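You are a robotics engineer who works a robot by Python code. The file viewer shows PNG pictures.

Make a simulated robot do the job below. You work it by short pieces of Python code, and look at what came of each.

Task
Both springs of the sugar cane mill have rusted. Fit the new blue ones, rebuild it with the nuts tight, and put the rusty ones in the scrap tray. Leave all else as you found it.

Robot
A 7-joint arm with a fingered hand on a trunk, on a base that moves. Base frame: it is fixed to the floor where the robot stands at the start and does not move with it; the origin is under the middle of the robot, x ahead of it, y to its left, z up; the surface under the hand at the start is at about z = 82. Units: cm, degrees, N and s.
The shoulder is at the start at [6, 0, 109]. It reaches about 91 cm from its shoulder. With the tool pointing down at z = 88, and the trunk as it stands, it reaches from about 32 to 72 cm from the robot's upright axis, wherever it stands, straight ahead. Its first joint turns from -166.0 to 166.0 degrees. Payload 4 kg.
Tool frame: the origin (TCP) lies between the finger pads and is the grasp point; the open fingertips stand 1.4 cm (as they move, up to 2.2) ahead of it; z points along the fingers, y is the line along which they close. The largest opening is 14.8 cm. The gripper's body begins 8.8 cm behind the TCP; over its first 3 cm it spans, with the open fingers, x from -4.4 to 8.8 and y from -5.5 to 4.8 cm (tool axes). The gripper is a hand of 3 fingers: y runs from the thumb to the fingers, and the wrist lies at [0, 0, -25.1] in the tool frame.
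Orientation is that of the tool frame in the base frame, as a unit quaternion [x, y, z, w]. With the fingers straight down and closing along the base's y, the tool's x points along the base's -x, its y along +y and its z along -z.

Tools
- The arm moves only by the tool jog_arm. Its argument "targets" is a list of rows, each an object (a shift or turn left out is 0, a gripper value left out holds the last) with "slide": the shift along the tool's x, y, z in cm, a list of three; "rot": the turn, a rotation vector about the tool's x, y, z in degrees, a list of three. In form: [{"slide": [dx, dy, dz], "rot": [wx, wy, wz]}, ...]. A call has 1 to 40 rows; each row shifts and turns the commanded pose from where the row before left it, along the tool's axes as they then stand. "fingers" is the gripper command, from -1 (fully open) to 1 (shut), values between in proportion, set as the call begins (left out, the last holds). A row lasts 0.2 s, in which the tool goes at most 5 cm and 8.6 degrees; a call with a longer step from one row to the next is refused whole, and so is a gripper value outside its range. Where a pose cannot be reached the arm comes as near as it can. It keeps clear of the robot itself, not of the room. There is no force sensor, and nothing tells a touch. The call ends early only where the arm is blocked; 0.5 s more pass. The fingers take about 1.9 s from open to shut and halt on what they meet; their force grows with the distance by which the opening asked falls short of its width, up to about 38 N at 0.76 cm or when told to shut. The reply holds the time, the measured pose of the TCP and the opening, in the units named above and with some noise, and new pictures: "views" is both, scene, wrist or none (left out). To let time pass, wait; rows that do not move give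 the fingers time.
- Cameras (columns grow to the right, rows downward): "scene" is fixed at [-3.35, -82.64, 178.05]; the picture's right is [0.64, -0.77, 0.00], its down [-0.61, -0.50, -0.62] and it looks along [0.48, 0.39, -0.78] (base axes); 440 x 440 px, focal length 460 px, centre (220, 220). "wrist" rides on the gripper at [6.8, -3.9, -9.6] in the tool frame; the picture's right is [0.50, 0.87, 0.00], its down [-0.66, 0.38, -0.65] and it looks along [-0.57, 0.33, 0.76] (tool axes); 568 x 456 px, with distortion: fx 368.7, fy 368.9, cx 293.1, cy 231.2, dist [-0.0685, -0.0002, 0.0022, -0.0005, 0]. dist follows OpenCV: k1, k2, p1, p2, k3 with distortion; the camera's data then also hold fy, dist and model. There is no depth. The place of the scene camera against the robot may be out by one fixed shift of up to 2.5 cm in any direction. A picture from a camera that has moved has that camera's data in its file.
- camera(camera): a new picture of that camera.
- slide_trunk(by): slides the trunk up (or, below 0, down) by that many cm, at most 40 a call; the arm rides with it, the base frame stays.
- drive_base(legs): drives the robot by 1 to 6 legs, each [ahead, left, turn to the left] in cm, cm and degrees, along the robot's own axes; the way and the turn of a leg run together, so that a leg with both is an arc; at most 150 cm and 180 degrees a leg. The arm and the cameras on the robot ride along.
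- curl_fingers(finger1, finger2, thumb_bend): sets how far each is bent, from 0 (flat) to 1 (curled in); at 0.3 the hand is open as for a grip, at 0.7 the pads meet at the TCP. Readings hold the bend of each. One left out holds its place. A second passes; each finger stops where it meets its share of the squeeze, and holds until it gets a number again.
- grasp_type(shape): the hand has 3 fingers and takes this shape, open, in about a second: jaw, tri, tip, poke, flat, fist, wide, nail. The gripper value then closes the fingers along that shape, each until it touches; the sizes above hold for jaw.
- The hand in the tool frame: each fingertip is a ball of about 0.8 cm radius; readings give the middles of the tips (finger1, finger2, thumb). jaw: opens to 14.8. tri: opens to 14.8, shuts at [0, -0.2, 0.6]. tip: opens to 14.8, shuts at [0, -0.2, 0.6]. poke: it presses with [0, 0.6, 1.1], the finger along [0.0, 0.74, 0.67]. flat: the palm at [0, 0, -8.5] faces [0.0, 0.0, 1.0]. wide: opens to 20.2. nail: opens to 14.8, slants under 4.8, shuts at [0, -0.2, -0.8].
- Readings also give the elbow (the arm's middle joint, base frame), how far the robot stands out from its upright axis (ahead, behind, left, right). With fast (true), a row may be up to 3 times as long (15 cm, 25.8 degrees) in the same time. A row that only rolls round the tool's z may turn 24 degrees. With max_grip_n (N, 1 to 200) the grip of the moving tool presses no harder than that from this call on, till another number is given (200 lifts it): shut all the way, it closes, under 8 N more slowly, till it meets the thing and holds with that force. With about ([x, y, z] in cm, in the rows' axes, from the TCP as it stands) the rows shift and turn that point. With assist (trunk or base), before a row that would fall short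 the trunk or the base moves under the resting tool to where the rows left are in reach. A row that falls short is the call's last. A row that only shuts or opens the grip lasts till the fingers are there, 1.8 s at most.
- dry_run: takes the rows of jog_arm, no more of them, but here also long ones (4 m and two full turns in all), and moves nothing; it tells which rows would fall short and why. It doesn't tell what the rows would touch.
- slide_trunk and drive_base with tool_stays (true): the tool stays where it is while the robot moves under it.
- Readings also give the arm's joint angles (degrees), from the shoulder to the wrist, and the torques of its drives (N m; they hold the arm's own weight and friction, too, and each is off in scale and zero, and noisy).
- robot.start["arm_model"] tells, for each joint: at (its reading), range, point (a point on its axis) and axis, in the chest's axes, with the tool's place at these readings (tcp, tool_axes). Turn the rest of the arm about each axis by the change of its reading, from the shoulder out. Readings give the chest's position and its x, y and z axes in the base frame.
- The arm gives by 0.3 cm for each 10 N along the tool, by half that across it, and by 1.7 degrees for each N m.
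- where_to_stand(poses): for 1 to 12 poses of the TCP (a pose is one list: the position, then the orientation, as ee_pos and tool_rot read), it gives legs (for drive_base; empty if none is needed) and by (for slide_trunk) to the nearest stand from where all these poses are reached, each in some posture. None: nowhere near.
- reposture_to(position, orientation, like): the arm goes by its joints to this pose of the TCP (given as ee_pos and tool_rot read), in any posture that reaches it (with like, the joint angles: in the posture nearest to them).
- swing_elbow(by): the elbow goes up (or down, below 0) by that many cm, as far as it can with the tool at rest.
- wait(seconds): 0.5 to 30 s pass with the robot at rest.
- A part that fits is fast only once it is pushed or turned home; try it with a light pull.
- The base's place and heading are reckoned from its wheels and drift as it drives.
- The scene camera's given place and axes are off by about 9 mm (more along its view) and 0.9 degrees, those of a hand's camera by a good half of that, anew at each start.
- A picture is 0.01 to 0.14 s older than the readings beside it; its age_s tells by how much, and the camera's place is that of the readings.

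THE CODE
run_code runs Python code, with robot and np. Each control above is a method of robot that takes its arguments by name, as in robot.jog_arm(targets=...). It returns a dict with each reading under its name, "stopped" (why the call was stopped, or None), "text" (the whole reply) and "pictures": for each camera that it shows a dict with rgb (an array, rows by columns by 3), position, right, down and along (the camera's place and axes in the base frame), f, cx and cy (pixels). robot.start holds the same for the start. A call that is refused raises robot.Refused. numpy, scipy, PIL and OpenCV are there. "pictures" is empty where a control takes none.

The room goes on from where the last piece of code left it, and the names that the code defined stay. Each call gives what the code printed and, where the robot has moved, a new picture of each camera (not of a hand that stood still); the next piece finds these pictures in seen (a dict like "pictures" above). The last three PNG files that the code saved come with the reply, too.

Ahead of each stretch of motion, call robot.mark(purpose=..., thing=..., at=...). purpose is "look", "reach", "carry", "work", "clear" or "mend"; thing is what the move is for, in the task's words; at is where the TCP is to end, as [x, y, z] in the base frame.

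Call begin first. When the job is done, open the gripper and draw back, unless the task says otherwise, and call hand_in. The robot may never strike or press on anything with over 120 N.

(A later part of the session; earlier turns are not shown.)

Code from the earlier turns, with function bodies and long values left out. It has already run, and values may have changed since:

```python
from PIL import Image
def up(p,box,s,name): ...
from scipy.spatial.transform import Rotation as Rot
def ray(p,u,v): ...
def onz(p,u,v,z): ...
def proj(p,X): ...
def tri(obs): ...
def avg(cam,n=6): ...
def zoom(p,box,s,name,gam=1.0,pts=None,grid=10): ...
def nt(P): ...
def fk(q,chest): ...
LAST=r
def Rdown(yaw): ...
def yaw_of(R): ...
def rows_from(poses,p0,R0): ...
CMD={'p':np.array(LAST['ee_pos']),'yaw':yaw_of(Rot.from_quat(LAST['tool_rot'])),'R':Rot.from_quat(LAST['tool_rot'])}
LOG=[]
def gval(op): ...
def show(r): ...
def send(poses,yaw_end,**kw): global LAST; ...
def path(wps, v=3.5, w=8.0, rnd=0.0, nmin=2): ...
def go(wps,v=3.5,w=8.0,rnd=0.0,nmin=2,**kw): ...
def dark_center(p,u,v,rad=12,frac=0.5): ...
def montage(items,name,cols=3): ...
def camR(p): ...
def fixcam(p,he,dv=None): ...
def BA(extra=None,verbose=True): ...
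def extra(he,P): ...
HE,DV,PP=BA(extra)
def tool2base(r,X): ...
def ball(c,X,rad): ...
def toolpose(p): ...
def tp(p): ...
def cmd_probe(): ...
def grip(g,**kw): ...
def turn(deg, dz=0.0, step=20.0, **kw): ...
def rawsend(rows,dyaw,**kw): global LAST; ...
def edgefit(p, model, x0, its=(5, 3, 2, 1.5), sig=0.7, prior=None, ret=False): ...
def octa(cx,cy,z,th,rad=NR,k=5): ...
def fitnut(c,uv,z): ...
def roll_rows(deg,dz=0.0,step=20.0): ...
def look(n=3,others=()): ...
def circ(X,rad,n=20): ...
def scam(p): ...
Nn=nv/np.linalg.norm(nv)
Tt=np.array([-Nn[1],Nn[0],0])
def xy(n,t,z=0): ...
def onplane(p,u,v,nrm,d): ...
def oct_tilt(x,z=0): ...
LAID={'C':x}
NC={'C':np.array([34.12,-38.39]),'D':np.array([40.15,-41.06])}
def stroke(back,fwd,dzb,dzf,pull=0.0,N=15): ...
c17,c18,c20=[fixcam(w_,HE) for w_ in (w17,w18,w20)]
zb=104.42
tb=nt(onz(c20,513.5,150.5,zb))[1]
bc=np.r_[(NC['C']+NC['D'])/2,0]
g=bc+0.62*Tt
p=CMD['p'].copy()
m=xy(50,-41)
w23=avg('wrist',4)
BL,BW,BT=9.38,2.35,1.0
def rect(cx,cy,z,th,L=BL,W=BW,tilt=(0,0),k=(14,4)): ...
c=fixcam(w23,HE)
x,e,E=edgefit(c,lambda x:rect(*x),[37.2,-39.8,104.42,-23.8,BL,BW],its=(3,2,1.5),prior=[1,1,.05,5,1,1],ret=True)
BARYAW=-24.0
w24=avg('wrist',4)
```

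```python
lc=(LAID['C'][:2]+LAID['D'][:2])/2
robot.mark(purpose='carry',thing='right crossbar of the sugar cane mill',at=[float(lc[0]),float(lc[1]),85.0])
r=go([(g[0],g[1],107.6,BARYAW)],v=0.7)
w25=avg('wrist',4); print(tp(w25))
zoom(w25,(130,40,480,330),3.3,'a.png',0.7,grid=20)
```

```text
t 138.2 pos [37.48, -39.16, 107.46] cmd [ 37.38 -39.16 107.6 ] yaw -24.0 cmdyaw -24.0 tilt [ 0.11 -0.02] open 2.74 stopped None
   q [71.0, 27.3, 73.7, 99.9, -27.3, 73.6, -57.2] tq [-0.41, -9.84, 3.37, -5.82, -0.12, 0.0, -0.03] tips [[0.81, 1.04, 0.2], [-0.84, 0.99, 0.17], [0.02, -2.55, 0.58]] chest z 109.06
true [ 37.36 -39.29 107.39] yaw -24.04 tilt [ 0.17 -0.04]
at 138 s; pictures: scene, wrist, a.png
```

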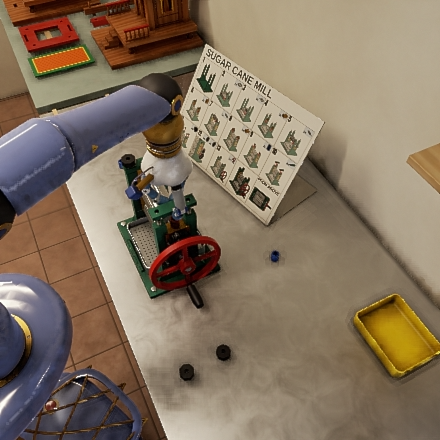

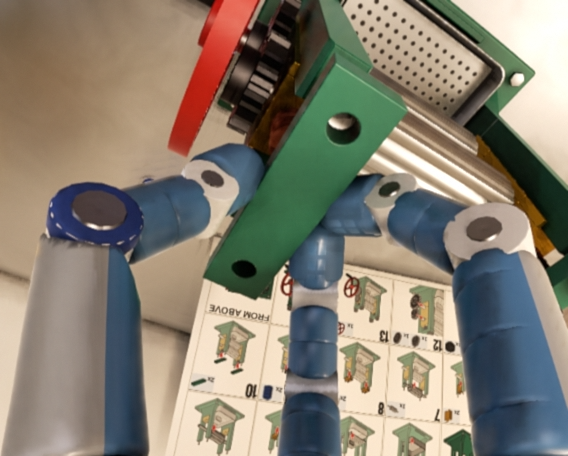

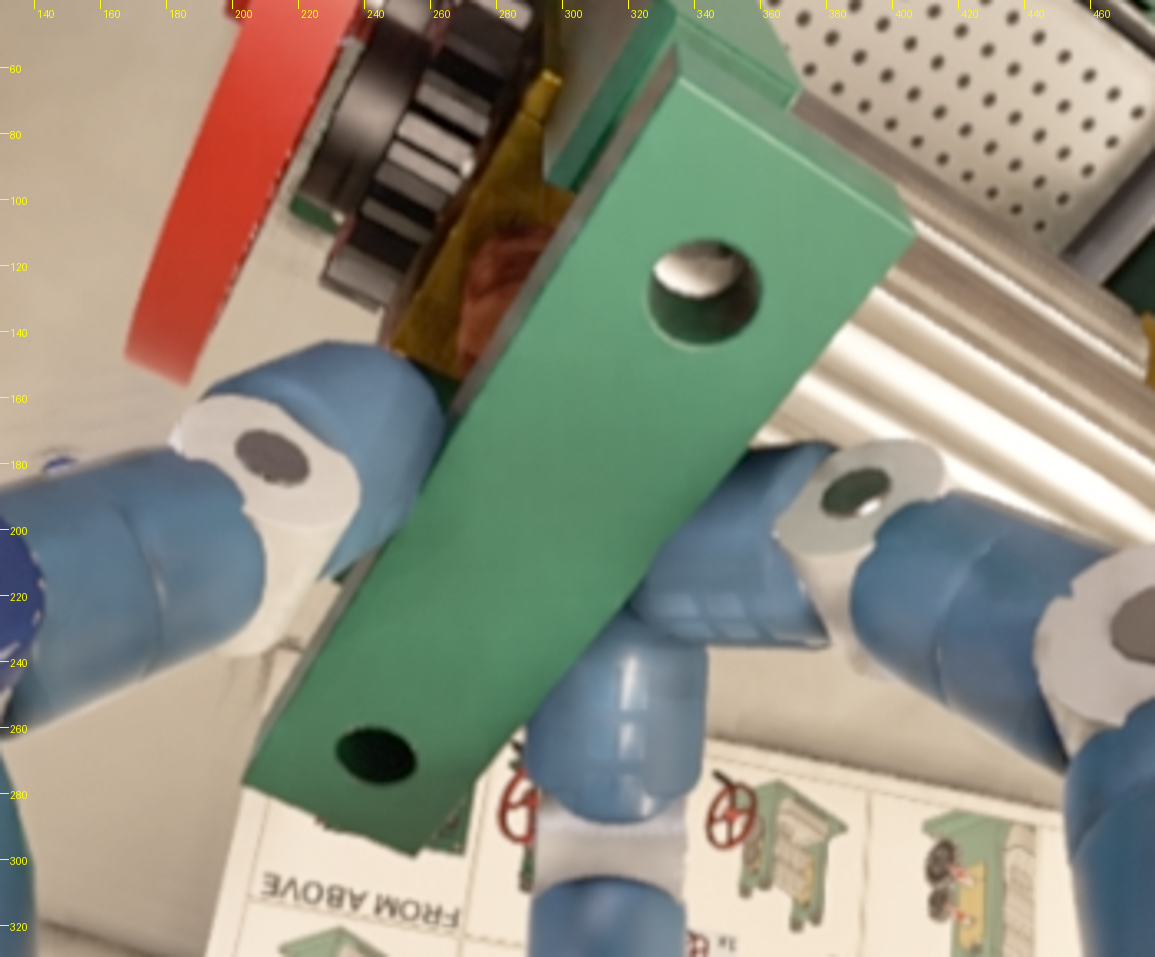

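```python
dv=LAID['D'][:2]-LAID['C'][:2]; ya=float(np.degrees(np.arctan2(dv[1],dv[0]))); ty=np.array([-np.sin(np.radians(ya)),np.cos(np.radians(ya))])
d=lc+0.73*ty+np.array([0.05,0.08]); m=xy(47,-41); print(ya,d)
r=go([(g[0],g[1],110,BARYAW),(m[0],m[1],109.5,-23),(d[0],d[1],96,ya),(d[0],d[1],86.3,ya)],rnd=2.0,v=2.6,w=8.2)
w26=avg('wrist',4); print(tp(w26))
zoom(w26,(130,40,480,330),3.3,'a.png',0.6,grid=20)
```

```text
-21.139866244970836 [ 24.27 -58.05]
t 142.5 pos [24.27, -57.94, 86.21] cmd [ 24.27 -58.05  86.3 ] yaw -21.1 cmdyaw -21.1 tilt [-0.02 -0.11] open 2.75 stopped None
   q [92.7, 45.7, 57.6, 117.5, -53.9, 48.4, -71.8] tq [0.04, -13.96, 4.84, -3.23, -0.15, -0.04, -0.01] tips [[0.68, 0.96, 0.19], [-0.73, 0.93, 0.19], [0.02, -2.55, 0.58]] chest z 109.05
true [ 24.3  -58.08  86.15] yaw -21.13 tilt [ 0.13 -0.11]
at 142 s; pictures: scene, wrist, a.png
```

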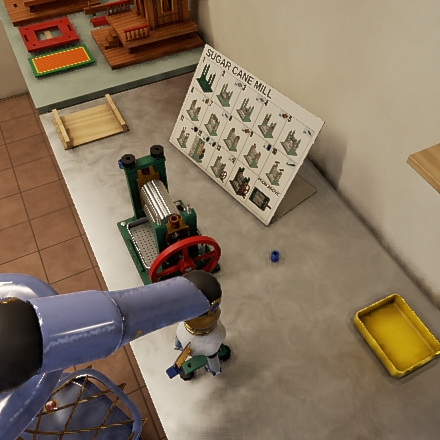

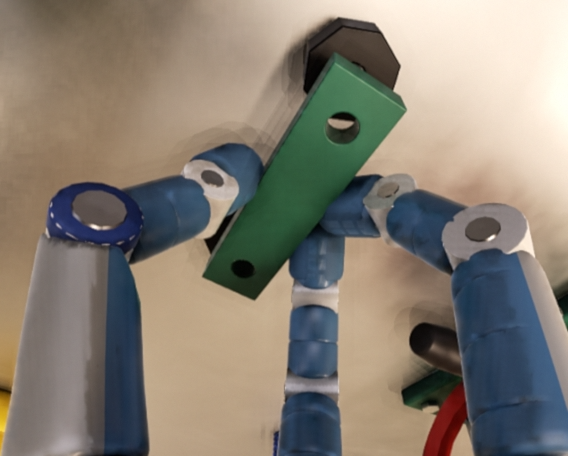

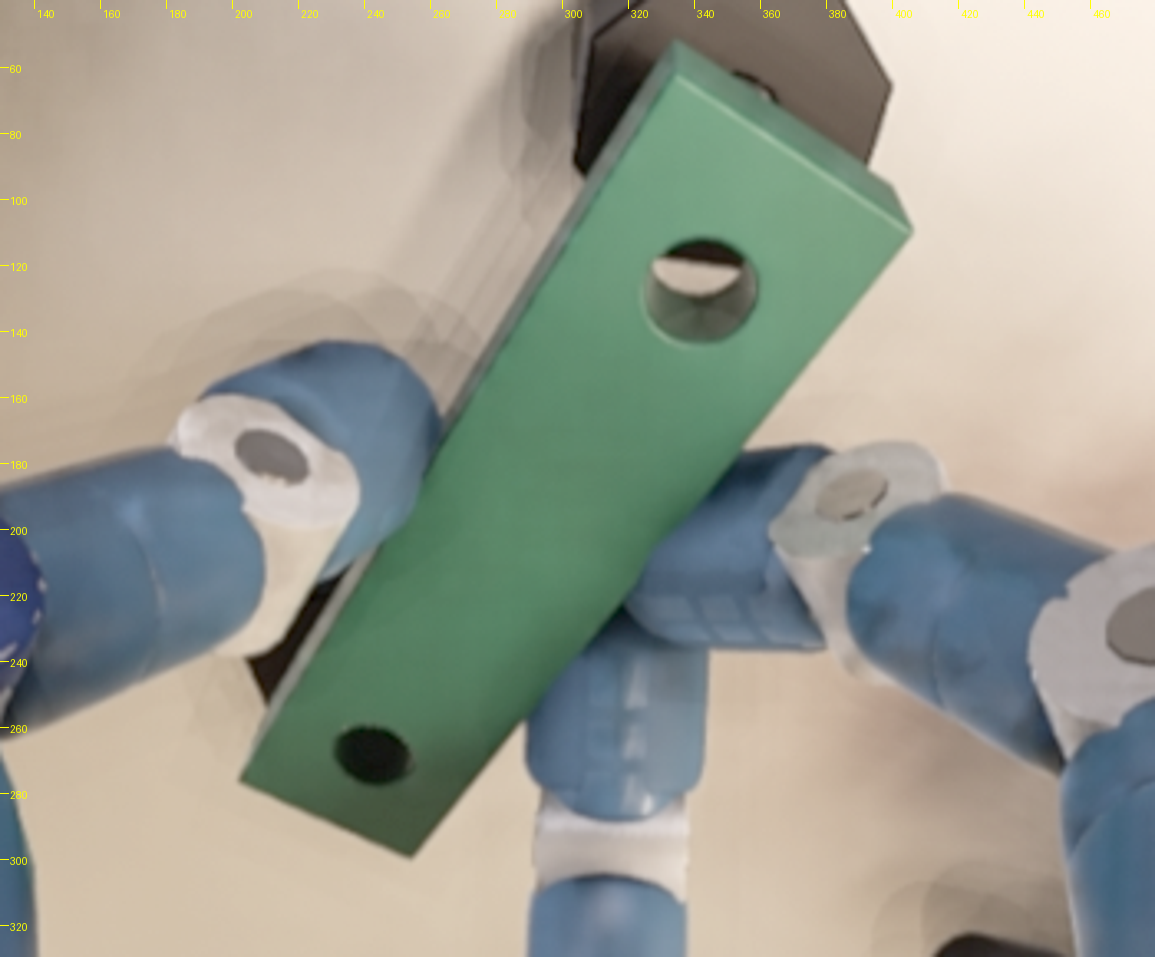

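```python
r=go([(d[0],d[1],84.9,ya)],v=0.6)
r=grip(gval(6.2),max_grip_n=10)
w27=avg('wrist',4); print(tp(w27)); LAID['bar2']=dict(p=CMD['p'].copy(),yaw=CMD['yaw'])
c=fixcam(w27,HE); x,e,E=edgefit(c,lambda x:rect(*x),[lc[0],lc[1],84.85,ya],its=(6,4,2,1.5),prior=[1,1,.5,5],ret=True); print(x,e,len(E)); LAID['bar2']['x']=x
s27=scam(avg('scene',6))
zoom(s27,(140,185,210,255),14,'a.png',0.6)
zoom(w27,(130,40,480,330),3.3,'b.png',0.6,grid=20,pts=E)
```

```text
t 143.5 pos [24.28, -58.08, 85.02] cmd [ 24.27 -58.05  84.9 ] yaw -21.1 cmdyaw -21.1 tilt [-0.04 -0.23] open 2.75 stopped None
   q [91.3, 46.9, 55.6, 117.3, -55.6, 47.1, -70.8] tq [-0.99, -12.66, 3.97, -2.56, -0.11, -0.56, 0.0] tips [[0.68, 0.96, 0.19], [-0.73, 0.93, 0.19], [0.02, -2.55, 0.58]] chest z 109.07
t 144.4 pos [24.35, -58.03, 84.76] cmd [ 24.27 -58.05  84.9 ] yaw -21.1 cmdyaw -21.1 tilt [-0.02 -0.11] open 6.4 stopped None
   q [91.2, 47.1, 55.4, 117.3, -55.7, 47.0, -70.7] tq [-0.14, -13.33, 4.21, -3.01, -0.06, 0.05, -0.03] tips [[3.41, 2.09, 0.56], [-3.38, 2.08, 0.59], [-0.02, -3.92, 0.61]] chest z 109.05
true [ 24.23 -58.16  84.73] yaw -21.12 tilt [-0.04 -0.28]
[ 23.83 -58.79  84.78 -21.  ] 0.24430543444593356 35
at 144 s; pictures: scene, wrist, a.png, b.png
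```

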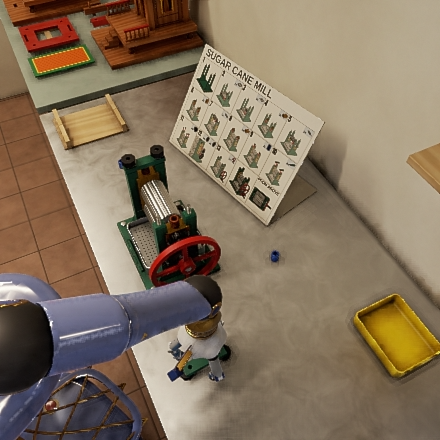

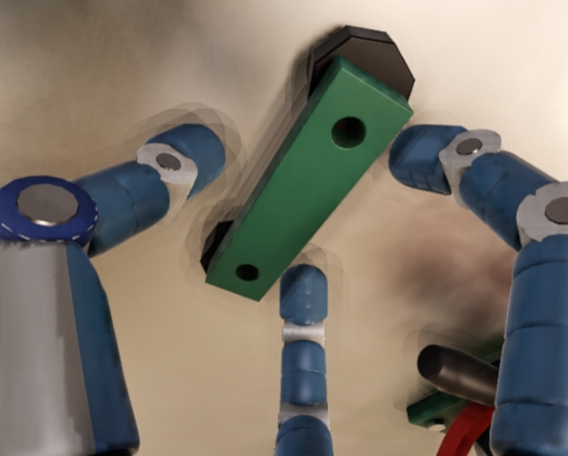

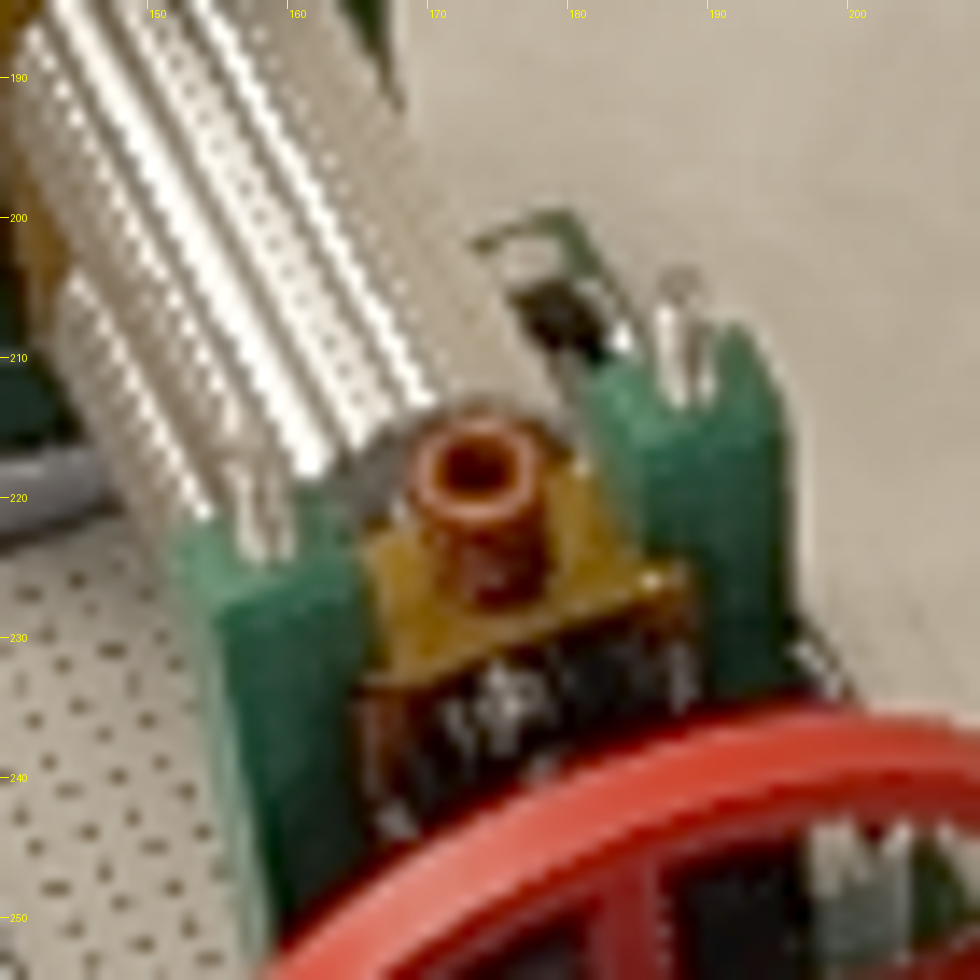

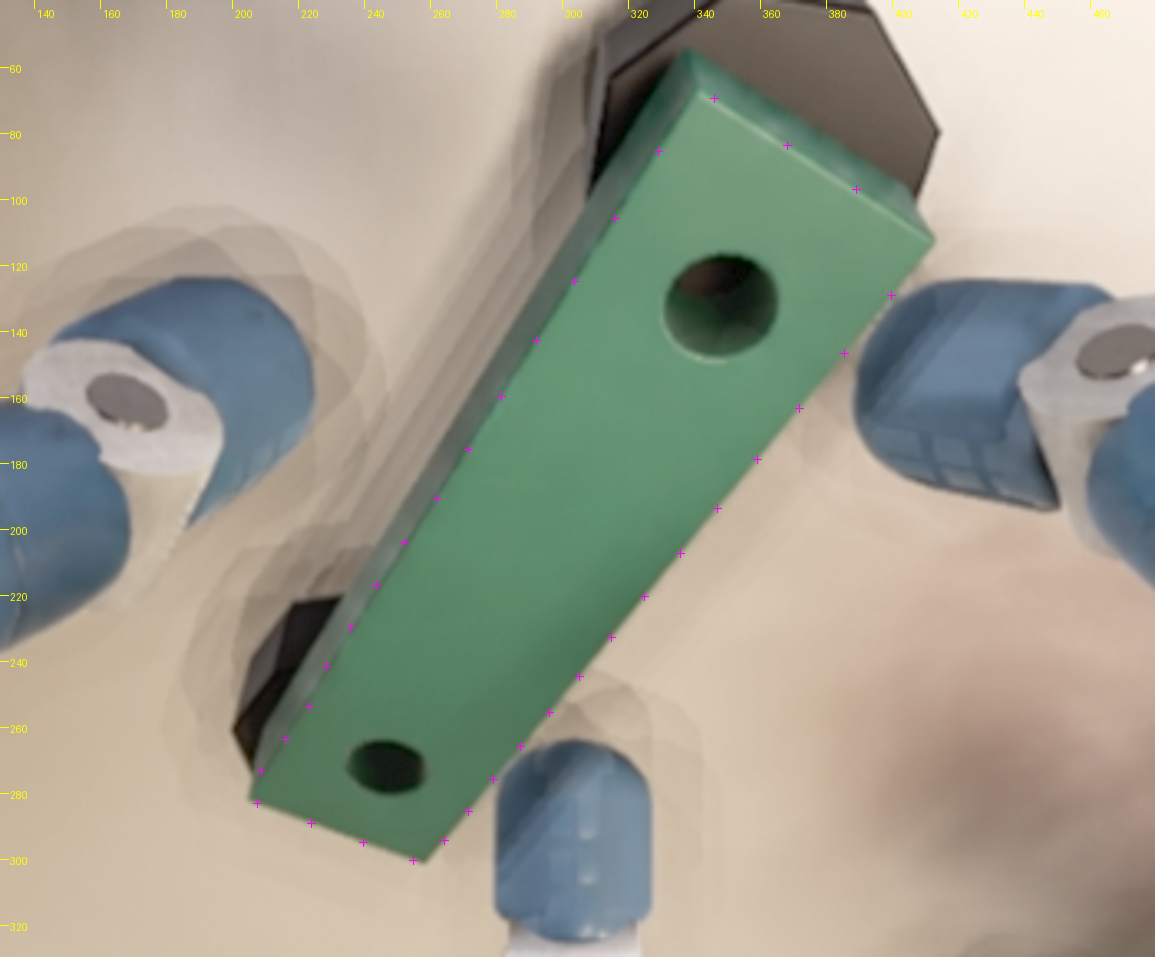

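```python
def curl(f1,f2,th):
    global LAST
    kw={k:v for k,v in dict(finger1=f1,finger2=f2,thumb_bend=th).items() if v is not None}
    r=robot.curl_fingers(**kw); LAST=r; LOG.append({k:v for k,v in r.items() if k!='pictures'}); show(r); print('   bend',r['bend']); return r
SEAT2=np.r_[(NC['C']+NC['D'])/2,0]; g=SEAT2+1.3*Tt
p=CMD['p'].copy(); m=xy(48,-41)
robot.mark(purpose='reach',thing='right rusty spring',at=[*map(float,g[:2]),103.1])
r=go([(p[0],p[1],96,-22),(m[0],m[1],110.5,-23),(g[0],g[1],110.5,BARYAW),(g[0],g[1],108,BARYAW)],rnd=2.2,v=3.2,w=8.2,max_grip_n=8)
w28a=avg('wrist',4)
r=curl(0.69,0.69,0.55)
w28=avg('wrist',4); print(tp(w28))
zoom(w28a,(200,40,420,260),5,'a.png',0.6,grid=20)
```

```text
t 148.3 pos [37.77, -38.75, 107.86] cmd [ 37.66 -38.53 108.  ] yaw -24.2 cmdyaw -24.0 tilt [-0.16 -0.2 ] open 6.35 stopped None
   q [69.4, 27.3, 73.3, 98.7, -27.3, 74.9, -56.3] tq [0.09, -9.92, 3.33, -5.22, -0.02, -0.03, -0.03] tips [[3.41, 2.09, 0.56], [-3.38, 2.08, 0.59], [-0.02, -3.92, 0.61]] chest z 109.07
t 149.5 pos [37.77, -38.78, 107.87] cmd [ 37.66 -38.53 108.  ] yaw -24.2 cmdyaw -24.0 tilt [-0.16 -0.2 ] open 4.4 stopped None
   q [69.5, 27.3, 73.4, 98.7, -27.2, 74.8, -56.3] tq [-0.35, -9.78, 3.25, -5.57, -0.1, 0.07, -0.02] tips [[2.77, 1.62, 0.94], [-2.79, 1.59, 0.99], [0.01, -3.63, 0.64]] chest z 109.07
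   bend [0.56, 0.56, 0.54]
true [ 37.79 -38.67 107.97] yaw -24.25 tilt [-0.03 -0.12]
at 149 s; pictures: scene, wrist, a.png
```

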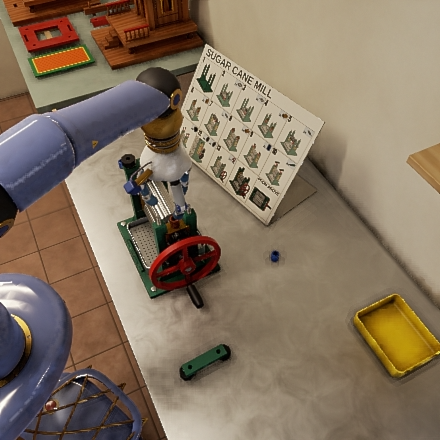

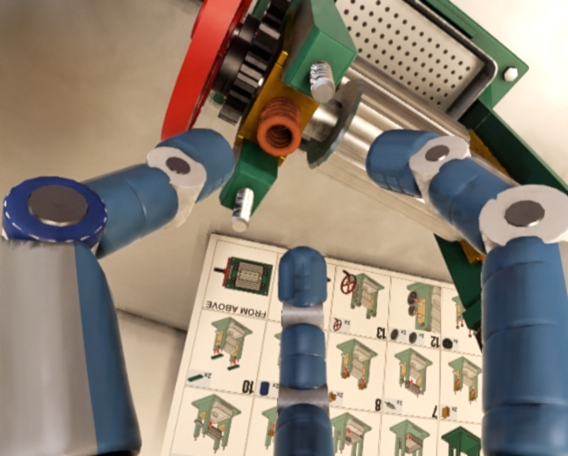

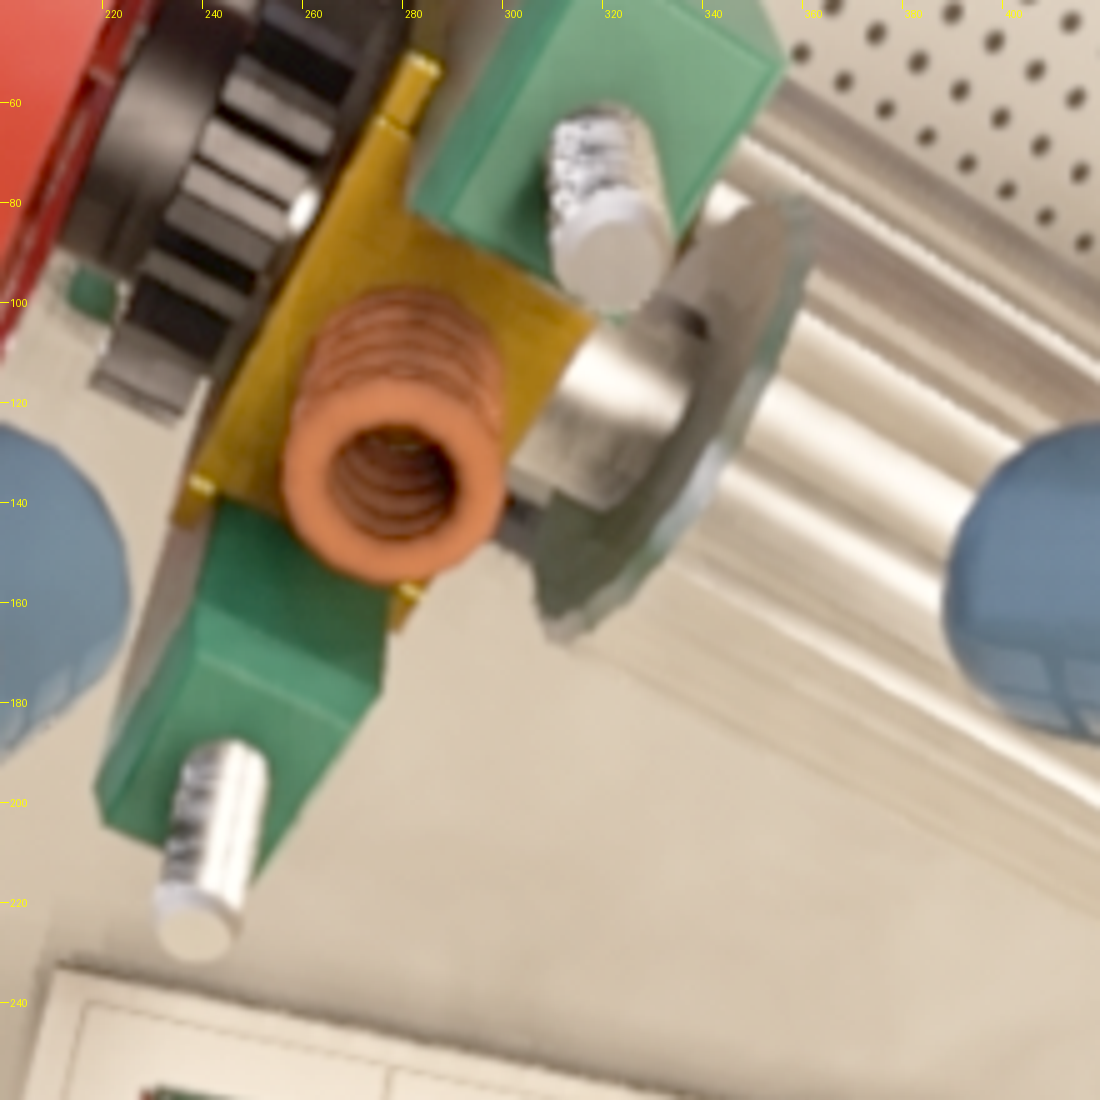

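```python
c=fixcam(w28a,HE)
def circseg(cx,cy,z,rad,n=28,a0=0,a1=360):
    t=np.radians(np.linspace(a0,a1,n,endpoint=False))
    f=lambda t:np.stack([cx+rad*np.cos(t),cy+rad*np.sin(t),z+0*t],1)
    return np.stack([f(t-.03),f(t+.03)],1)
print('studs',[nt(onz(c,*uv,105.6)) for uv in ((321.5,92),(238.5,226.3))])
for z in (103.0,103.2,103.4):
    X=onz(c,278.2,135.3,z); x=edgefit(c,lambda x:np.r_[circseg(x[0],x[1],z,x[2]),circseg(x[0],x[1],z,x[3])],[X[0],X[1],0.9,0.55],its=(2,1.5)); print(z,x,nt(np.r_[x[:2],z]))
print('post far',[nt(onz(c,*uv,103.4)) for uv in ((239,170),(268,183.5),(221,204))],'post near',[nt(onz(c,*uv,103.4)) for uv in ((288,84.5),(353,52.5))])
print('block',[nt(onz(c,*uv,100.7)) for uv in ((277,64),(239,136),(281,157))])
print('flange',[nt(onplane(c,*uv,Tt,-18.9)) for uv in ((358,80),(349,120),(332,148),(311,167))])
r=robot.wait(seconds=0.5); print(r['bend'],r['fingertips'])
```

```text
studs [array([ 46.78, -21.58, 105.6 ]), array([ 53.38, -21.56, 105.6 ])]
103.0 [ 37.18 -39.86   0.95   0.57] [ 50.07 -21.55 103.  ]
103.2 [ 37.08 -39.86   0.93   0.56] [ 49.98 -21.59 103.2 ]
103.4 [ 36.99 -39.86   0.92   0.55] [ 49.89 -21.62 103.4 ]
post far [array([ 52.19, -22.38, 103.4 ]), array([ 52.18, -20.92, 103.4 ]), array([ 54.35, -22.35, 103.4 ])] post near [array([ 47.78, -22.33, 103.4 ]), array([ 45.57, -20.86, 103.4 ])]
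block [array([ 48.05, -22.8 , 100.7 ]), array([ 52.05, -22.81, 100.7 ]), array([ 52.05, -20.43, 100.7 ])]
flange [array([ 47.11, -18.9 ,  99.35]), array([ 48.32, -18.9 , 101.7 ]), array([ 49.76, -18.9 , 102.02]), array([ 51.6 , -18.9 , 101.07])]
[0.59, 0.59, 0.54] [[2.33, 1.41, 0.85], [-2.28, 1.34, 0.96], [0.01, -3.63, 0.64]]
at 150 s; pictures: scene, wrist
```

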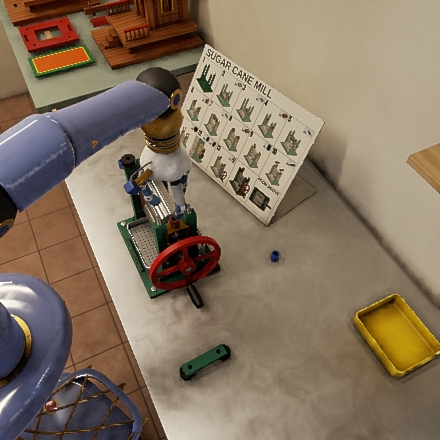

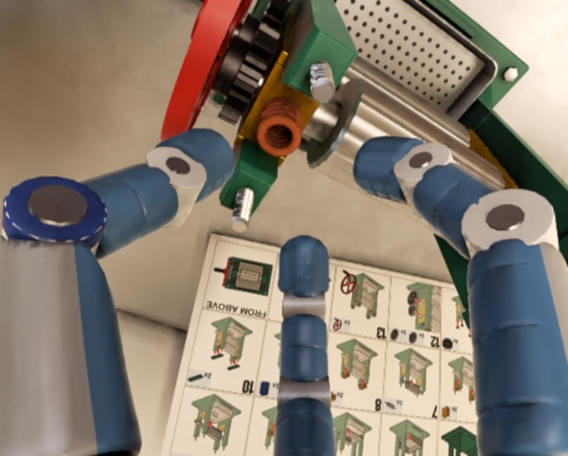

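```python
g=SEAT2+1.4*Tt
r=go([(g[0],g[1],105.3,BARYAW)],v=0.5,max_grip_n=12); print(r['bend'])
w29=avg('wrist',4); print(tp(w29))
zoom(w29,(200,80,420,300),5,'a.png',0.6,grid=20)
```

```text
t 151.7 pos [37.87, -38.39, 105.2] cmd [ 37.7  -38.44 105.3 ] yaw -24.2 cmdyaw -24.0 tilt [-0.16 -0.2 ] open 2.7 stopped None
   q [68.0, 28.7, 71.3, 101.8, -28.9, 71.0, -54.8] tq [0.11, -10.24, 3.2, -4.9, -0.14, -0.06, 0.01] tips [[0.89, 0.51, 0.59], [-0.89, 0.57, 0.61], [0.01, -3.63, 0.64]] chest z 109.07
[0.69, 0.69, 0.54]
true [ 37.82 -38.56 105.21] yaw -24.21 tilt [-0.18 -0.21]
at 152 s; pictures: scene, wrist, a.png
```

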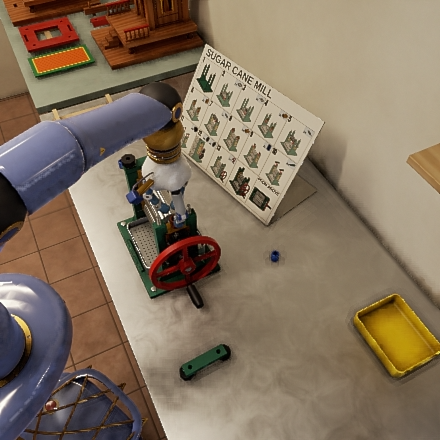

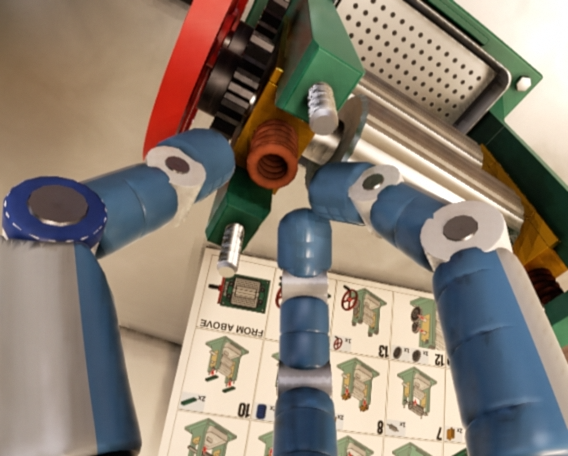

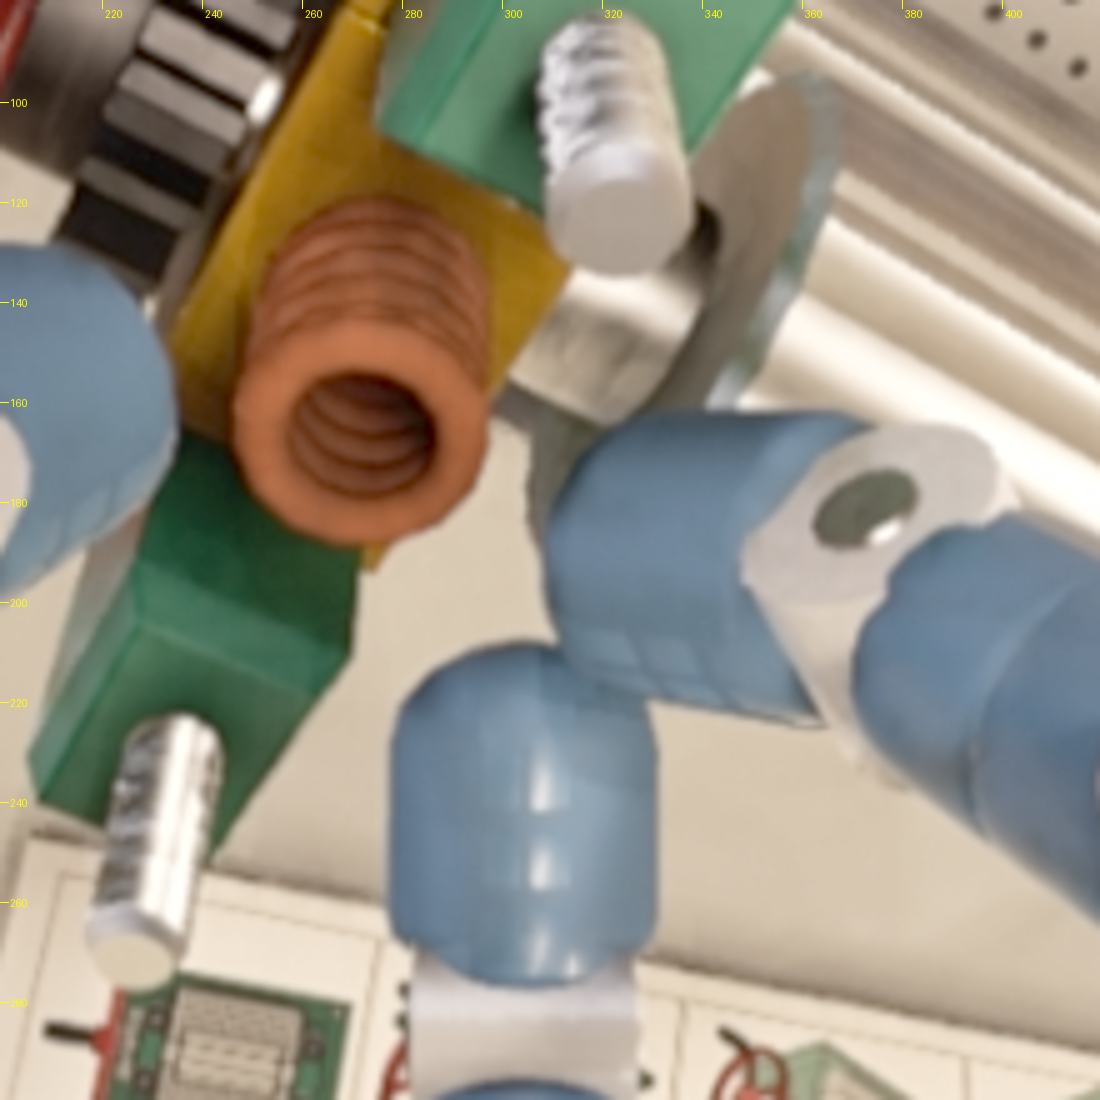

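```python
SR,SRI=0.945,0.565
def fitspring(w,uv,z,zs=0.3):
    c=fixcam(w,HE); P,R=toolpose(w); X=onz(c,*uv,z)
    x,e,E=edgefit(c,lambda x:np.r_[circseg(x[0],x[1],x[2],SR),circseg(x[0],x[1],x[2],SRI)],[X[0],X[1],z],its=(3,2,1.5),prior=[1,1,zs],ret=True)
    print('spring top',x,'nt',nt(x),'in tool',R.inv().apply(x-P),'px',proj(c,x)[0],'err %.2f n %d'%(e,len(E))); return x,E
x,E=fitspring(w29,(272,166),103.05)
c=fixcam(w29,HE); P,R=toolpose(w29)
print('studs in tool',[R.inv().apply(onz(c,*uv,105.6)-P) for uv in ((323.5,124),(226.5,271))])
```

```text
spring top [ 37.1  -39.91 103.  ] nt [ 50.01 -21.63 103.  ] in tool [ 0.11 -1.51  2.22] px [271.74 167.06] err 0.24 n 54
studs in tool [array([ 3.42, -1.56, -0.38]), array([-3.15, -1.5 , -0.38])]
at 152 s; pictures: none, as the robot has not moved
```

```python
g1=SEAT2+1.2*Tt-0.09*Nn; g2=SEAT2+0.92*Tt-0.09*Nn
r=go([(g1[0],g1[1],104.4,BARYAW),(g1[0],g1[1],103.3,BARYAW),(g2[0],g2[1],103.05,BARYAW)],v=0.6,max_grip_n=10)
w30a=avg('wrist',3); x,E=fitspring(w30a,(275,205),103.0)
r=curl(0.71,0.71,0.7)
w30=avg('wrist',3); print(tp(w30))
zoom(w30,(200,100,420,320),5,'a.png',0.6,grid=20)
```

```text
t 153.3 pos [37.46, -38.86, 102.86] cmd [ 37.42 -38.85 103.05] yaw -24.3 cmdyaw -24.0 tilt [-0.16 -0.2 ] open 2.7 stopped None
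   q [68.4, 30.3, 70.7, 104.8, -31.2, 67.8, -53.4] tq [-0.67, -10.61, 3.43, -5.26, -0.13, 0.1, -0.03] tips [[0.89, 0.51, 0.59], [-0.89, 0.57, 0.61], [0.01, -3.63, 0.64]] chest z 109.01
spring top [ 36.57 -39.95 103.04] nt [ 49.55 -21.87 103.04] in tool [ 0.31 -1.32 -0.16] px [275.97 203.53] err 0.52 n 32
t 154.6 pos [37.46, -38.88, 102.86] cmd [ 37.42 -38.85 103.05] yaw -24.3 cmdyaw -24.0 tilt [-0.16 -0.2 ] open 1.6 stopped None
   q [68.3, 30.3, 70.7, 104.7, -31.2, 67.8, -53.4] tq [-0.64, -10.28, 3.22, -4.86, -0.06, 0.0, 0.0] tips [[0.62, 0.37, 0.46], [-0.69, 0.39, 0.62], [-0.02, -2.59, 1.07]] chest z 109.01
   bend [0.7, 0.7, 0.65]
true [ 37.4  -38.89 102.9 ] yaw -24.31 tilt [-0.15 -0.15]
at 155 s; pictures: scene, wrist, a.png
```

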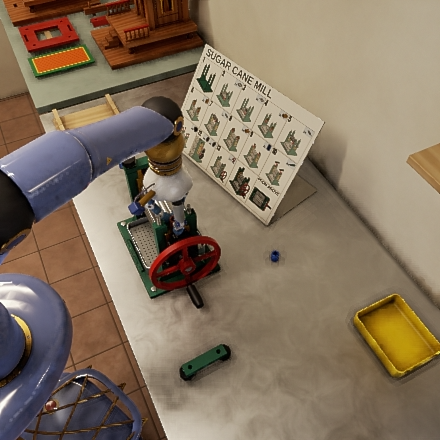

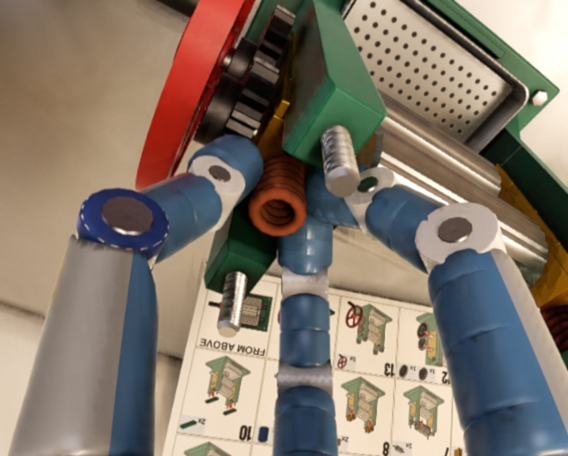

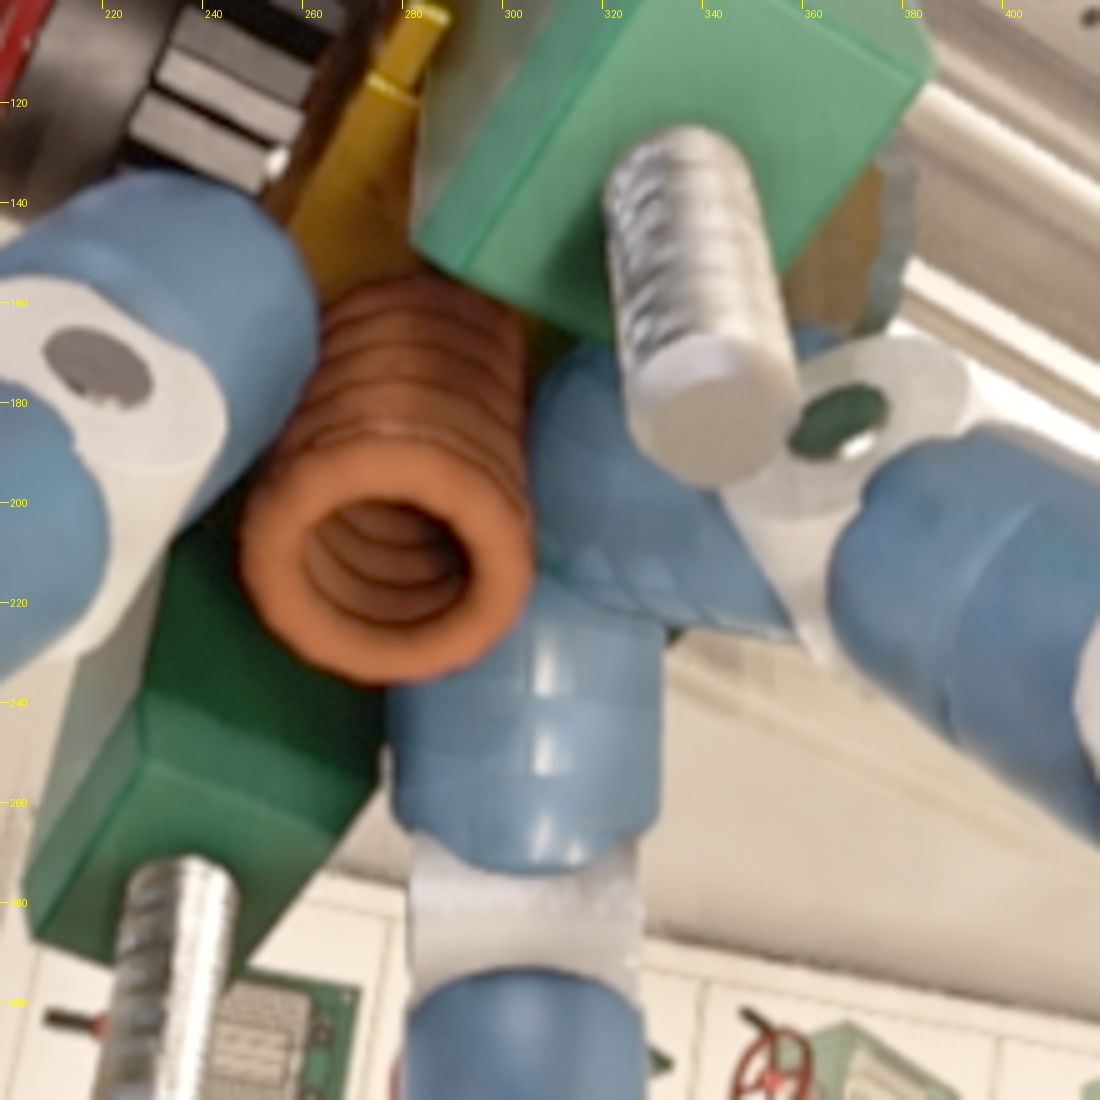

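```python
x,E=fitspring(w30,(277,212),103.0); GRIP_S2=dict(p=CMD['p'].copy(),x=x)
RS2=xy(62,-42)
robot.mark(purpose='carry',thing='right rusty spring',at=[*map(float,RS2[:2]),84.3])
r=go([(g2[0],g2[1],107.2,BARYAW)],v=0.9)
w31=avg('wrist',4); print(tp(w31))
zoom(w31,(200,60,420,280),5,'a.png',0.6,grid=20)
```

```text
spring top [ 36.94 -39.91 103.06] nt [ 49.87 -21.69 103.06] in tool [-0.   -1.12 -0.16] px [276.88 212.93] err 0.43 n 54
t 156.3 pos [37.58, -38.66, 106.99] cmd [ 37.42 -38.85 107.2 ] yaw -24.2 cmdyaw -24.0 tilt [-0.05 -0.22] open 1.46 stopped None
   q [69.9, 27.6, 73.2, 100.2, -27.7, 73.3, -56.1] tq [-0.81, -9.57, 2.98, -5.59, -0.11, 0.14, 0.03] tips [[0.49, 0.31, 0.44], [-0.48, 0.21, 0.42], [-0.02, -2.59, 1.07]] chest z 109.01
true [ 37.67 -38.8  106.94] yaw -24.15 tilt [-0.08 -0.19]
at 156 s; pictures: scene, wrist, a.png
```

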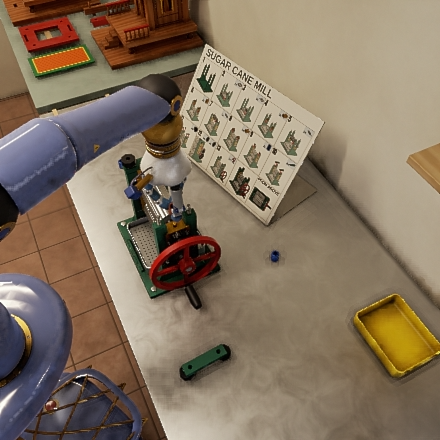

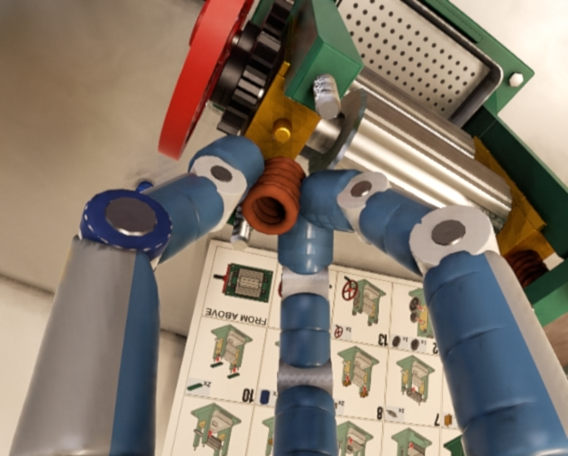

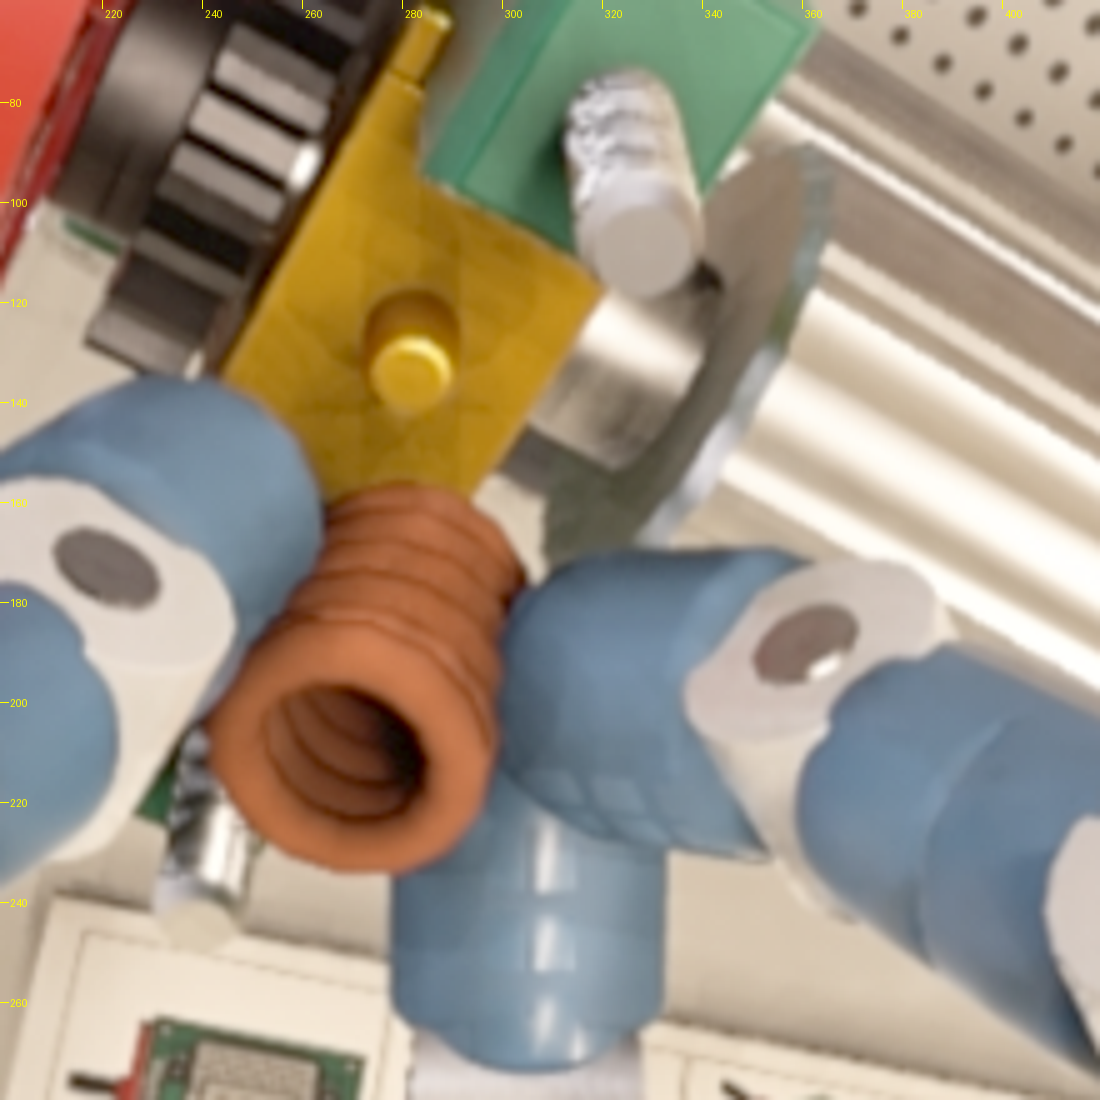

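```python
SL=2.35
def springmodel(x,camp,arc=50):
    R=Rot.from_rotvec(np.radians([x[3],x[4],0])); d=R.inv().apply(camp-x[:3]); a=np.degrees(np.arctan2(d[1],d[0]))
    Sg=np.r_[circseg(0,0,0,SR,24),circseg(0,0,0,SRI,24),circseg(0,0,-SL+0.1,SR,14,a-arc,a+arc+7)]
    return R.apply(Sg.reshape(-1,3)).reshape(-1,2,3)+x[:3]
def fitheld(w,uv,zrel=0.16,t0=(0,0),name=None,box=(200,100,380,280),gam=0.6,arc=50):
    c=fixcam(w,HE); P,R=toolpose(w); X=onz(c,*uv,P[2]+zrel)
    x,e,E=edgefit(c,lambda x:springmodel(x,c['position'],arc),[*X,*t0],its=(5,3,2,1.5),prior=[1,1,.3,30,30],ret=True)
    ax=Rot.from_rotvec(np.radians([x[3],x[4],0])).apply([0,0,1]); bot=x[:3]-SL*ax
    print('top',x[:3],'tiltvec',x[3:],'top in tool',R.inv().apply(x[:3]-P),'bottom in tool',R.inv().apply(bot-P),'axis in tool',R.inv().apply(-ax),'err %.2f n %d'%(e,len(E)))
    if name: zoom(w,box,6,name,gam,pts=proj(c,springmodel(x,c['position'],arc).mean(1)),grid=20)
    return x,R.inv().apply(bot-P),R.inv().apply(-ax)
x,bot,ax=fitheld(w31,(270,210),t0=10*Nn[:2],name='a.png')
x0_=fitheld(w29,(272,166),zrel=-2.2,name='b.png',box=(200,60,380,240))
c=fixcam(w31,HE); P,R=toolpose(w31)
print('peg base',nt(onz(c,282,126,100.7)),'peg top',[nt(onz(c,281.5,134,z)) for z in (101.4,101.6,101.8)],'width',np.linalg.norm(onz(c,272.3,128,101)-onz(c,291.3,128,101)),'studs',nt(onz(c,327.7,109.5,105.6)),nt(onz(c,238,244,105.6)))
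```

```text
top [ 37.32 -40.11 106.89] tiltvec [10.69 -4.86] top in tool [-0.21 -1.33  0.05] bottom in tool [-0.22 -0.85  2.35] axis in tool [-0.    0.21  0.98] err 0.41 n 60
top [ 37.18 -39.91 102.85] tiltvec [ 1.48 -1.99] top in tool [ 0.03 -1.48  2.37] bottom in tool [-0.03 -1.38  4.72] axis in tool [-0.02  0.04  1.  ] err 0.22 n 60
peg base [ 50.04 -21.59 100.7 ] peg top [array([ 50.09, -21.56, 101.4 ]), array([ 50. , -21.6, 101.6]), array([ 49.91, -21.64, 101.8 ])] width 0.8583031804645187 studs [ 46.8  -21.56 105.6 ] [ 53.34 -21.63 105.6 ]
at 156 s; pictures: a.png, b.png
```

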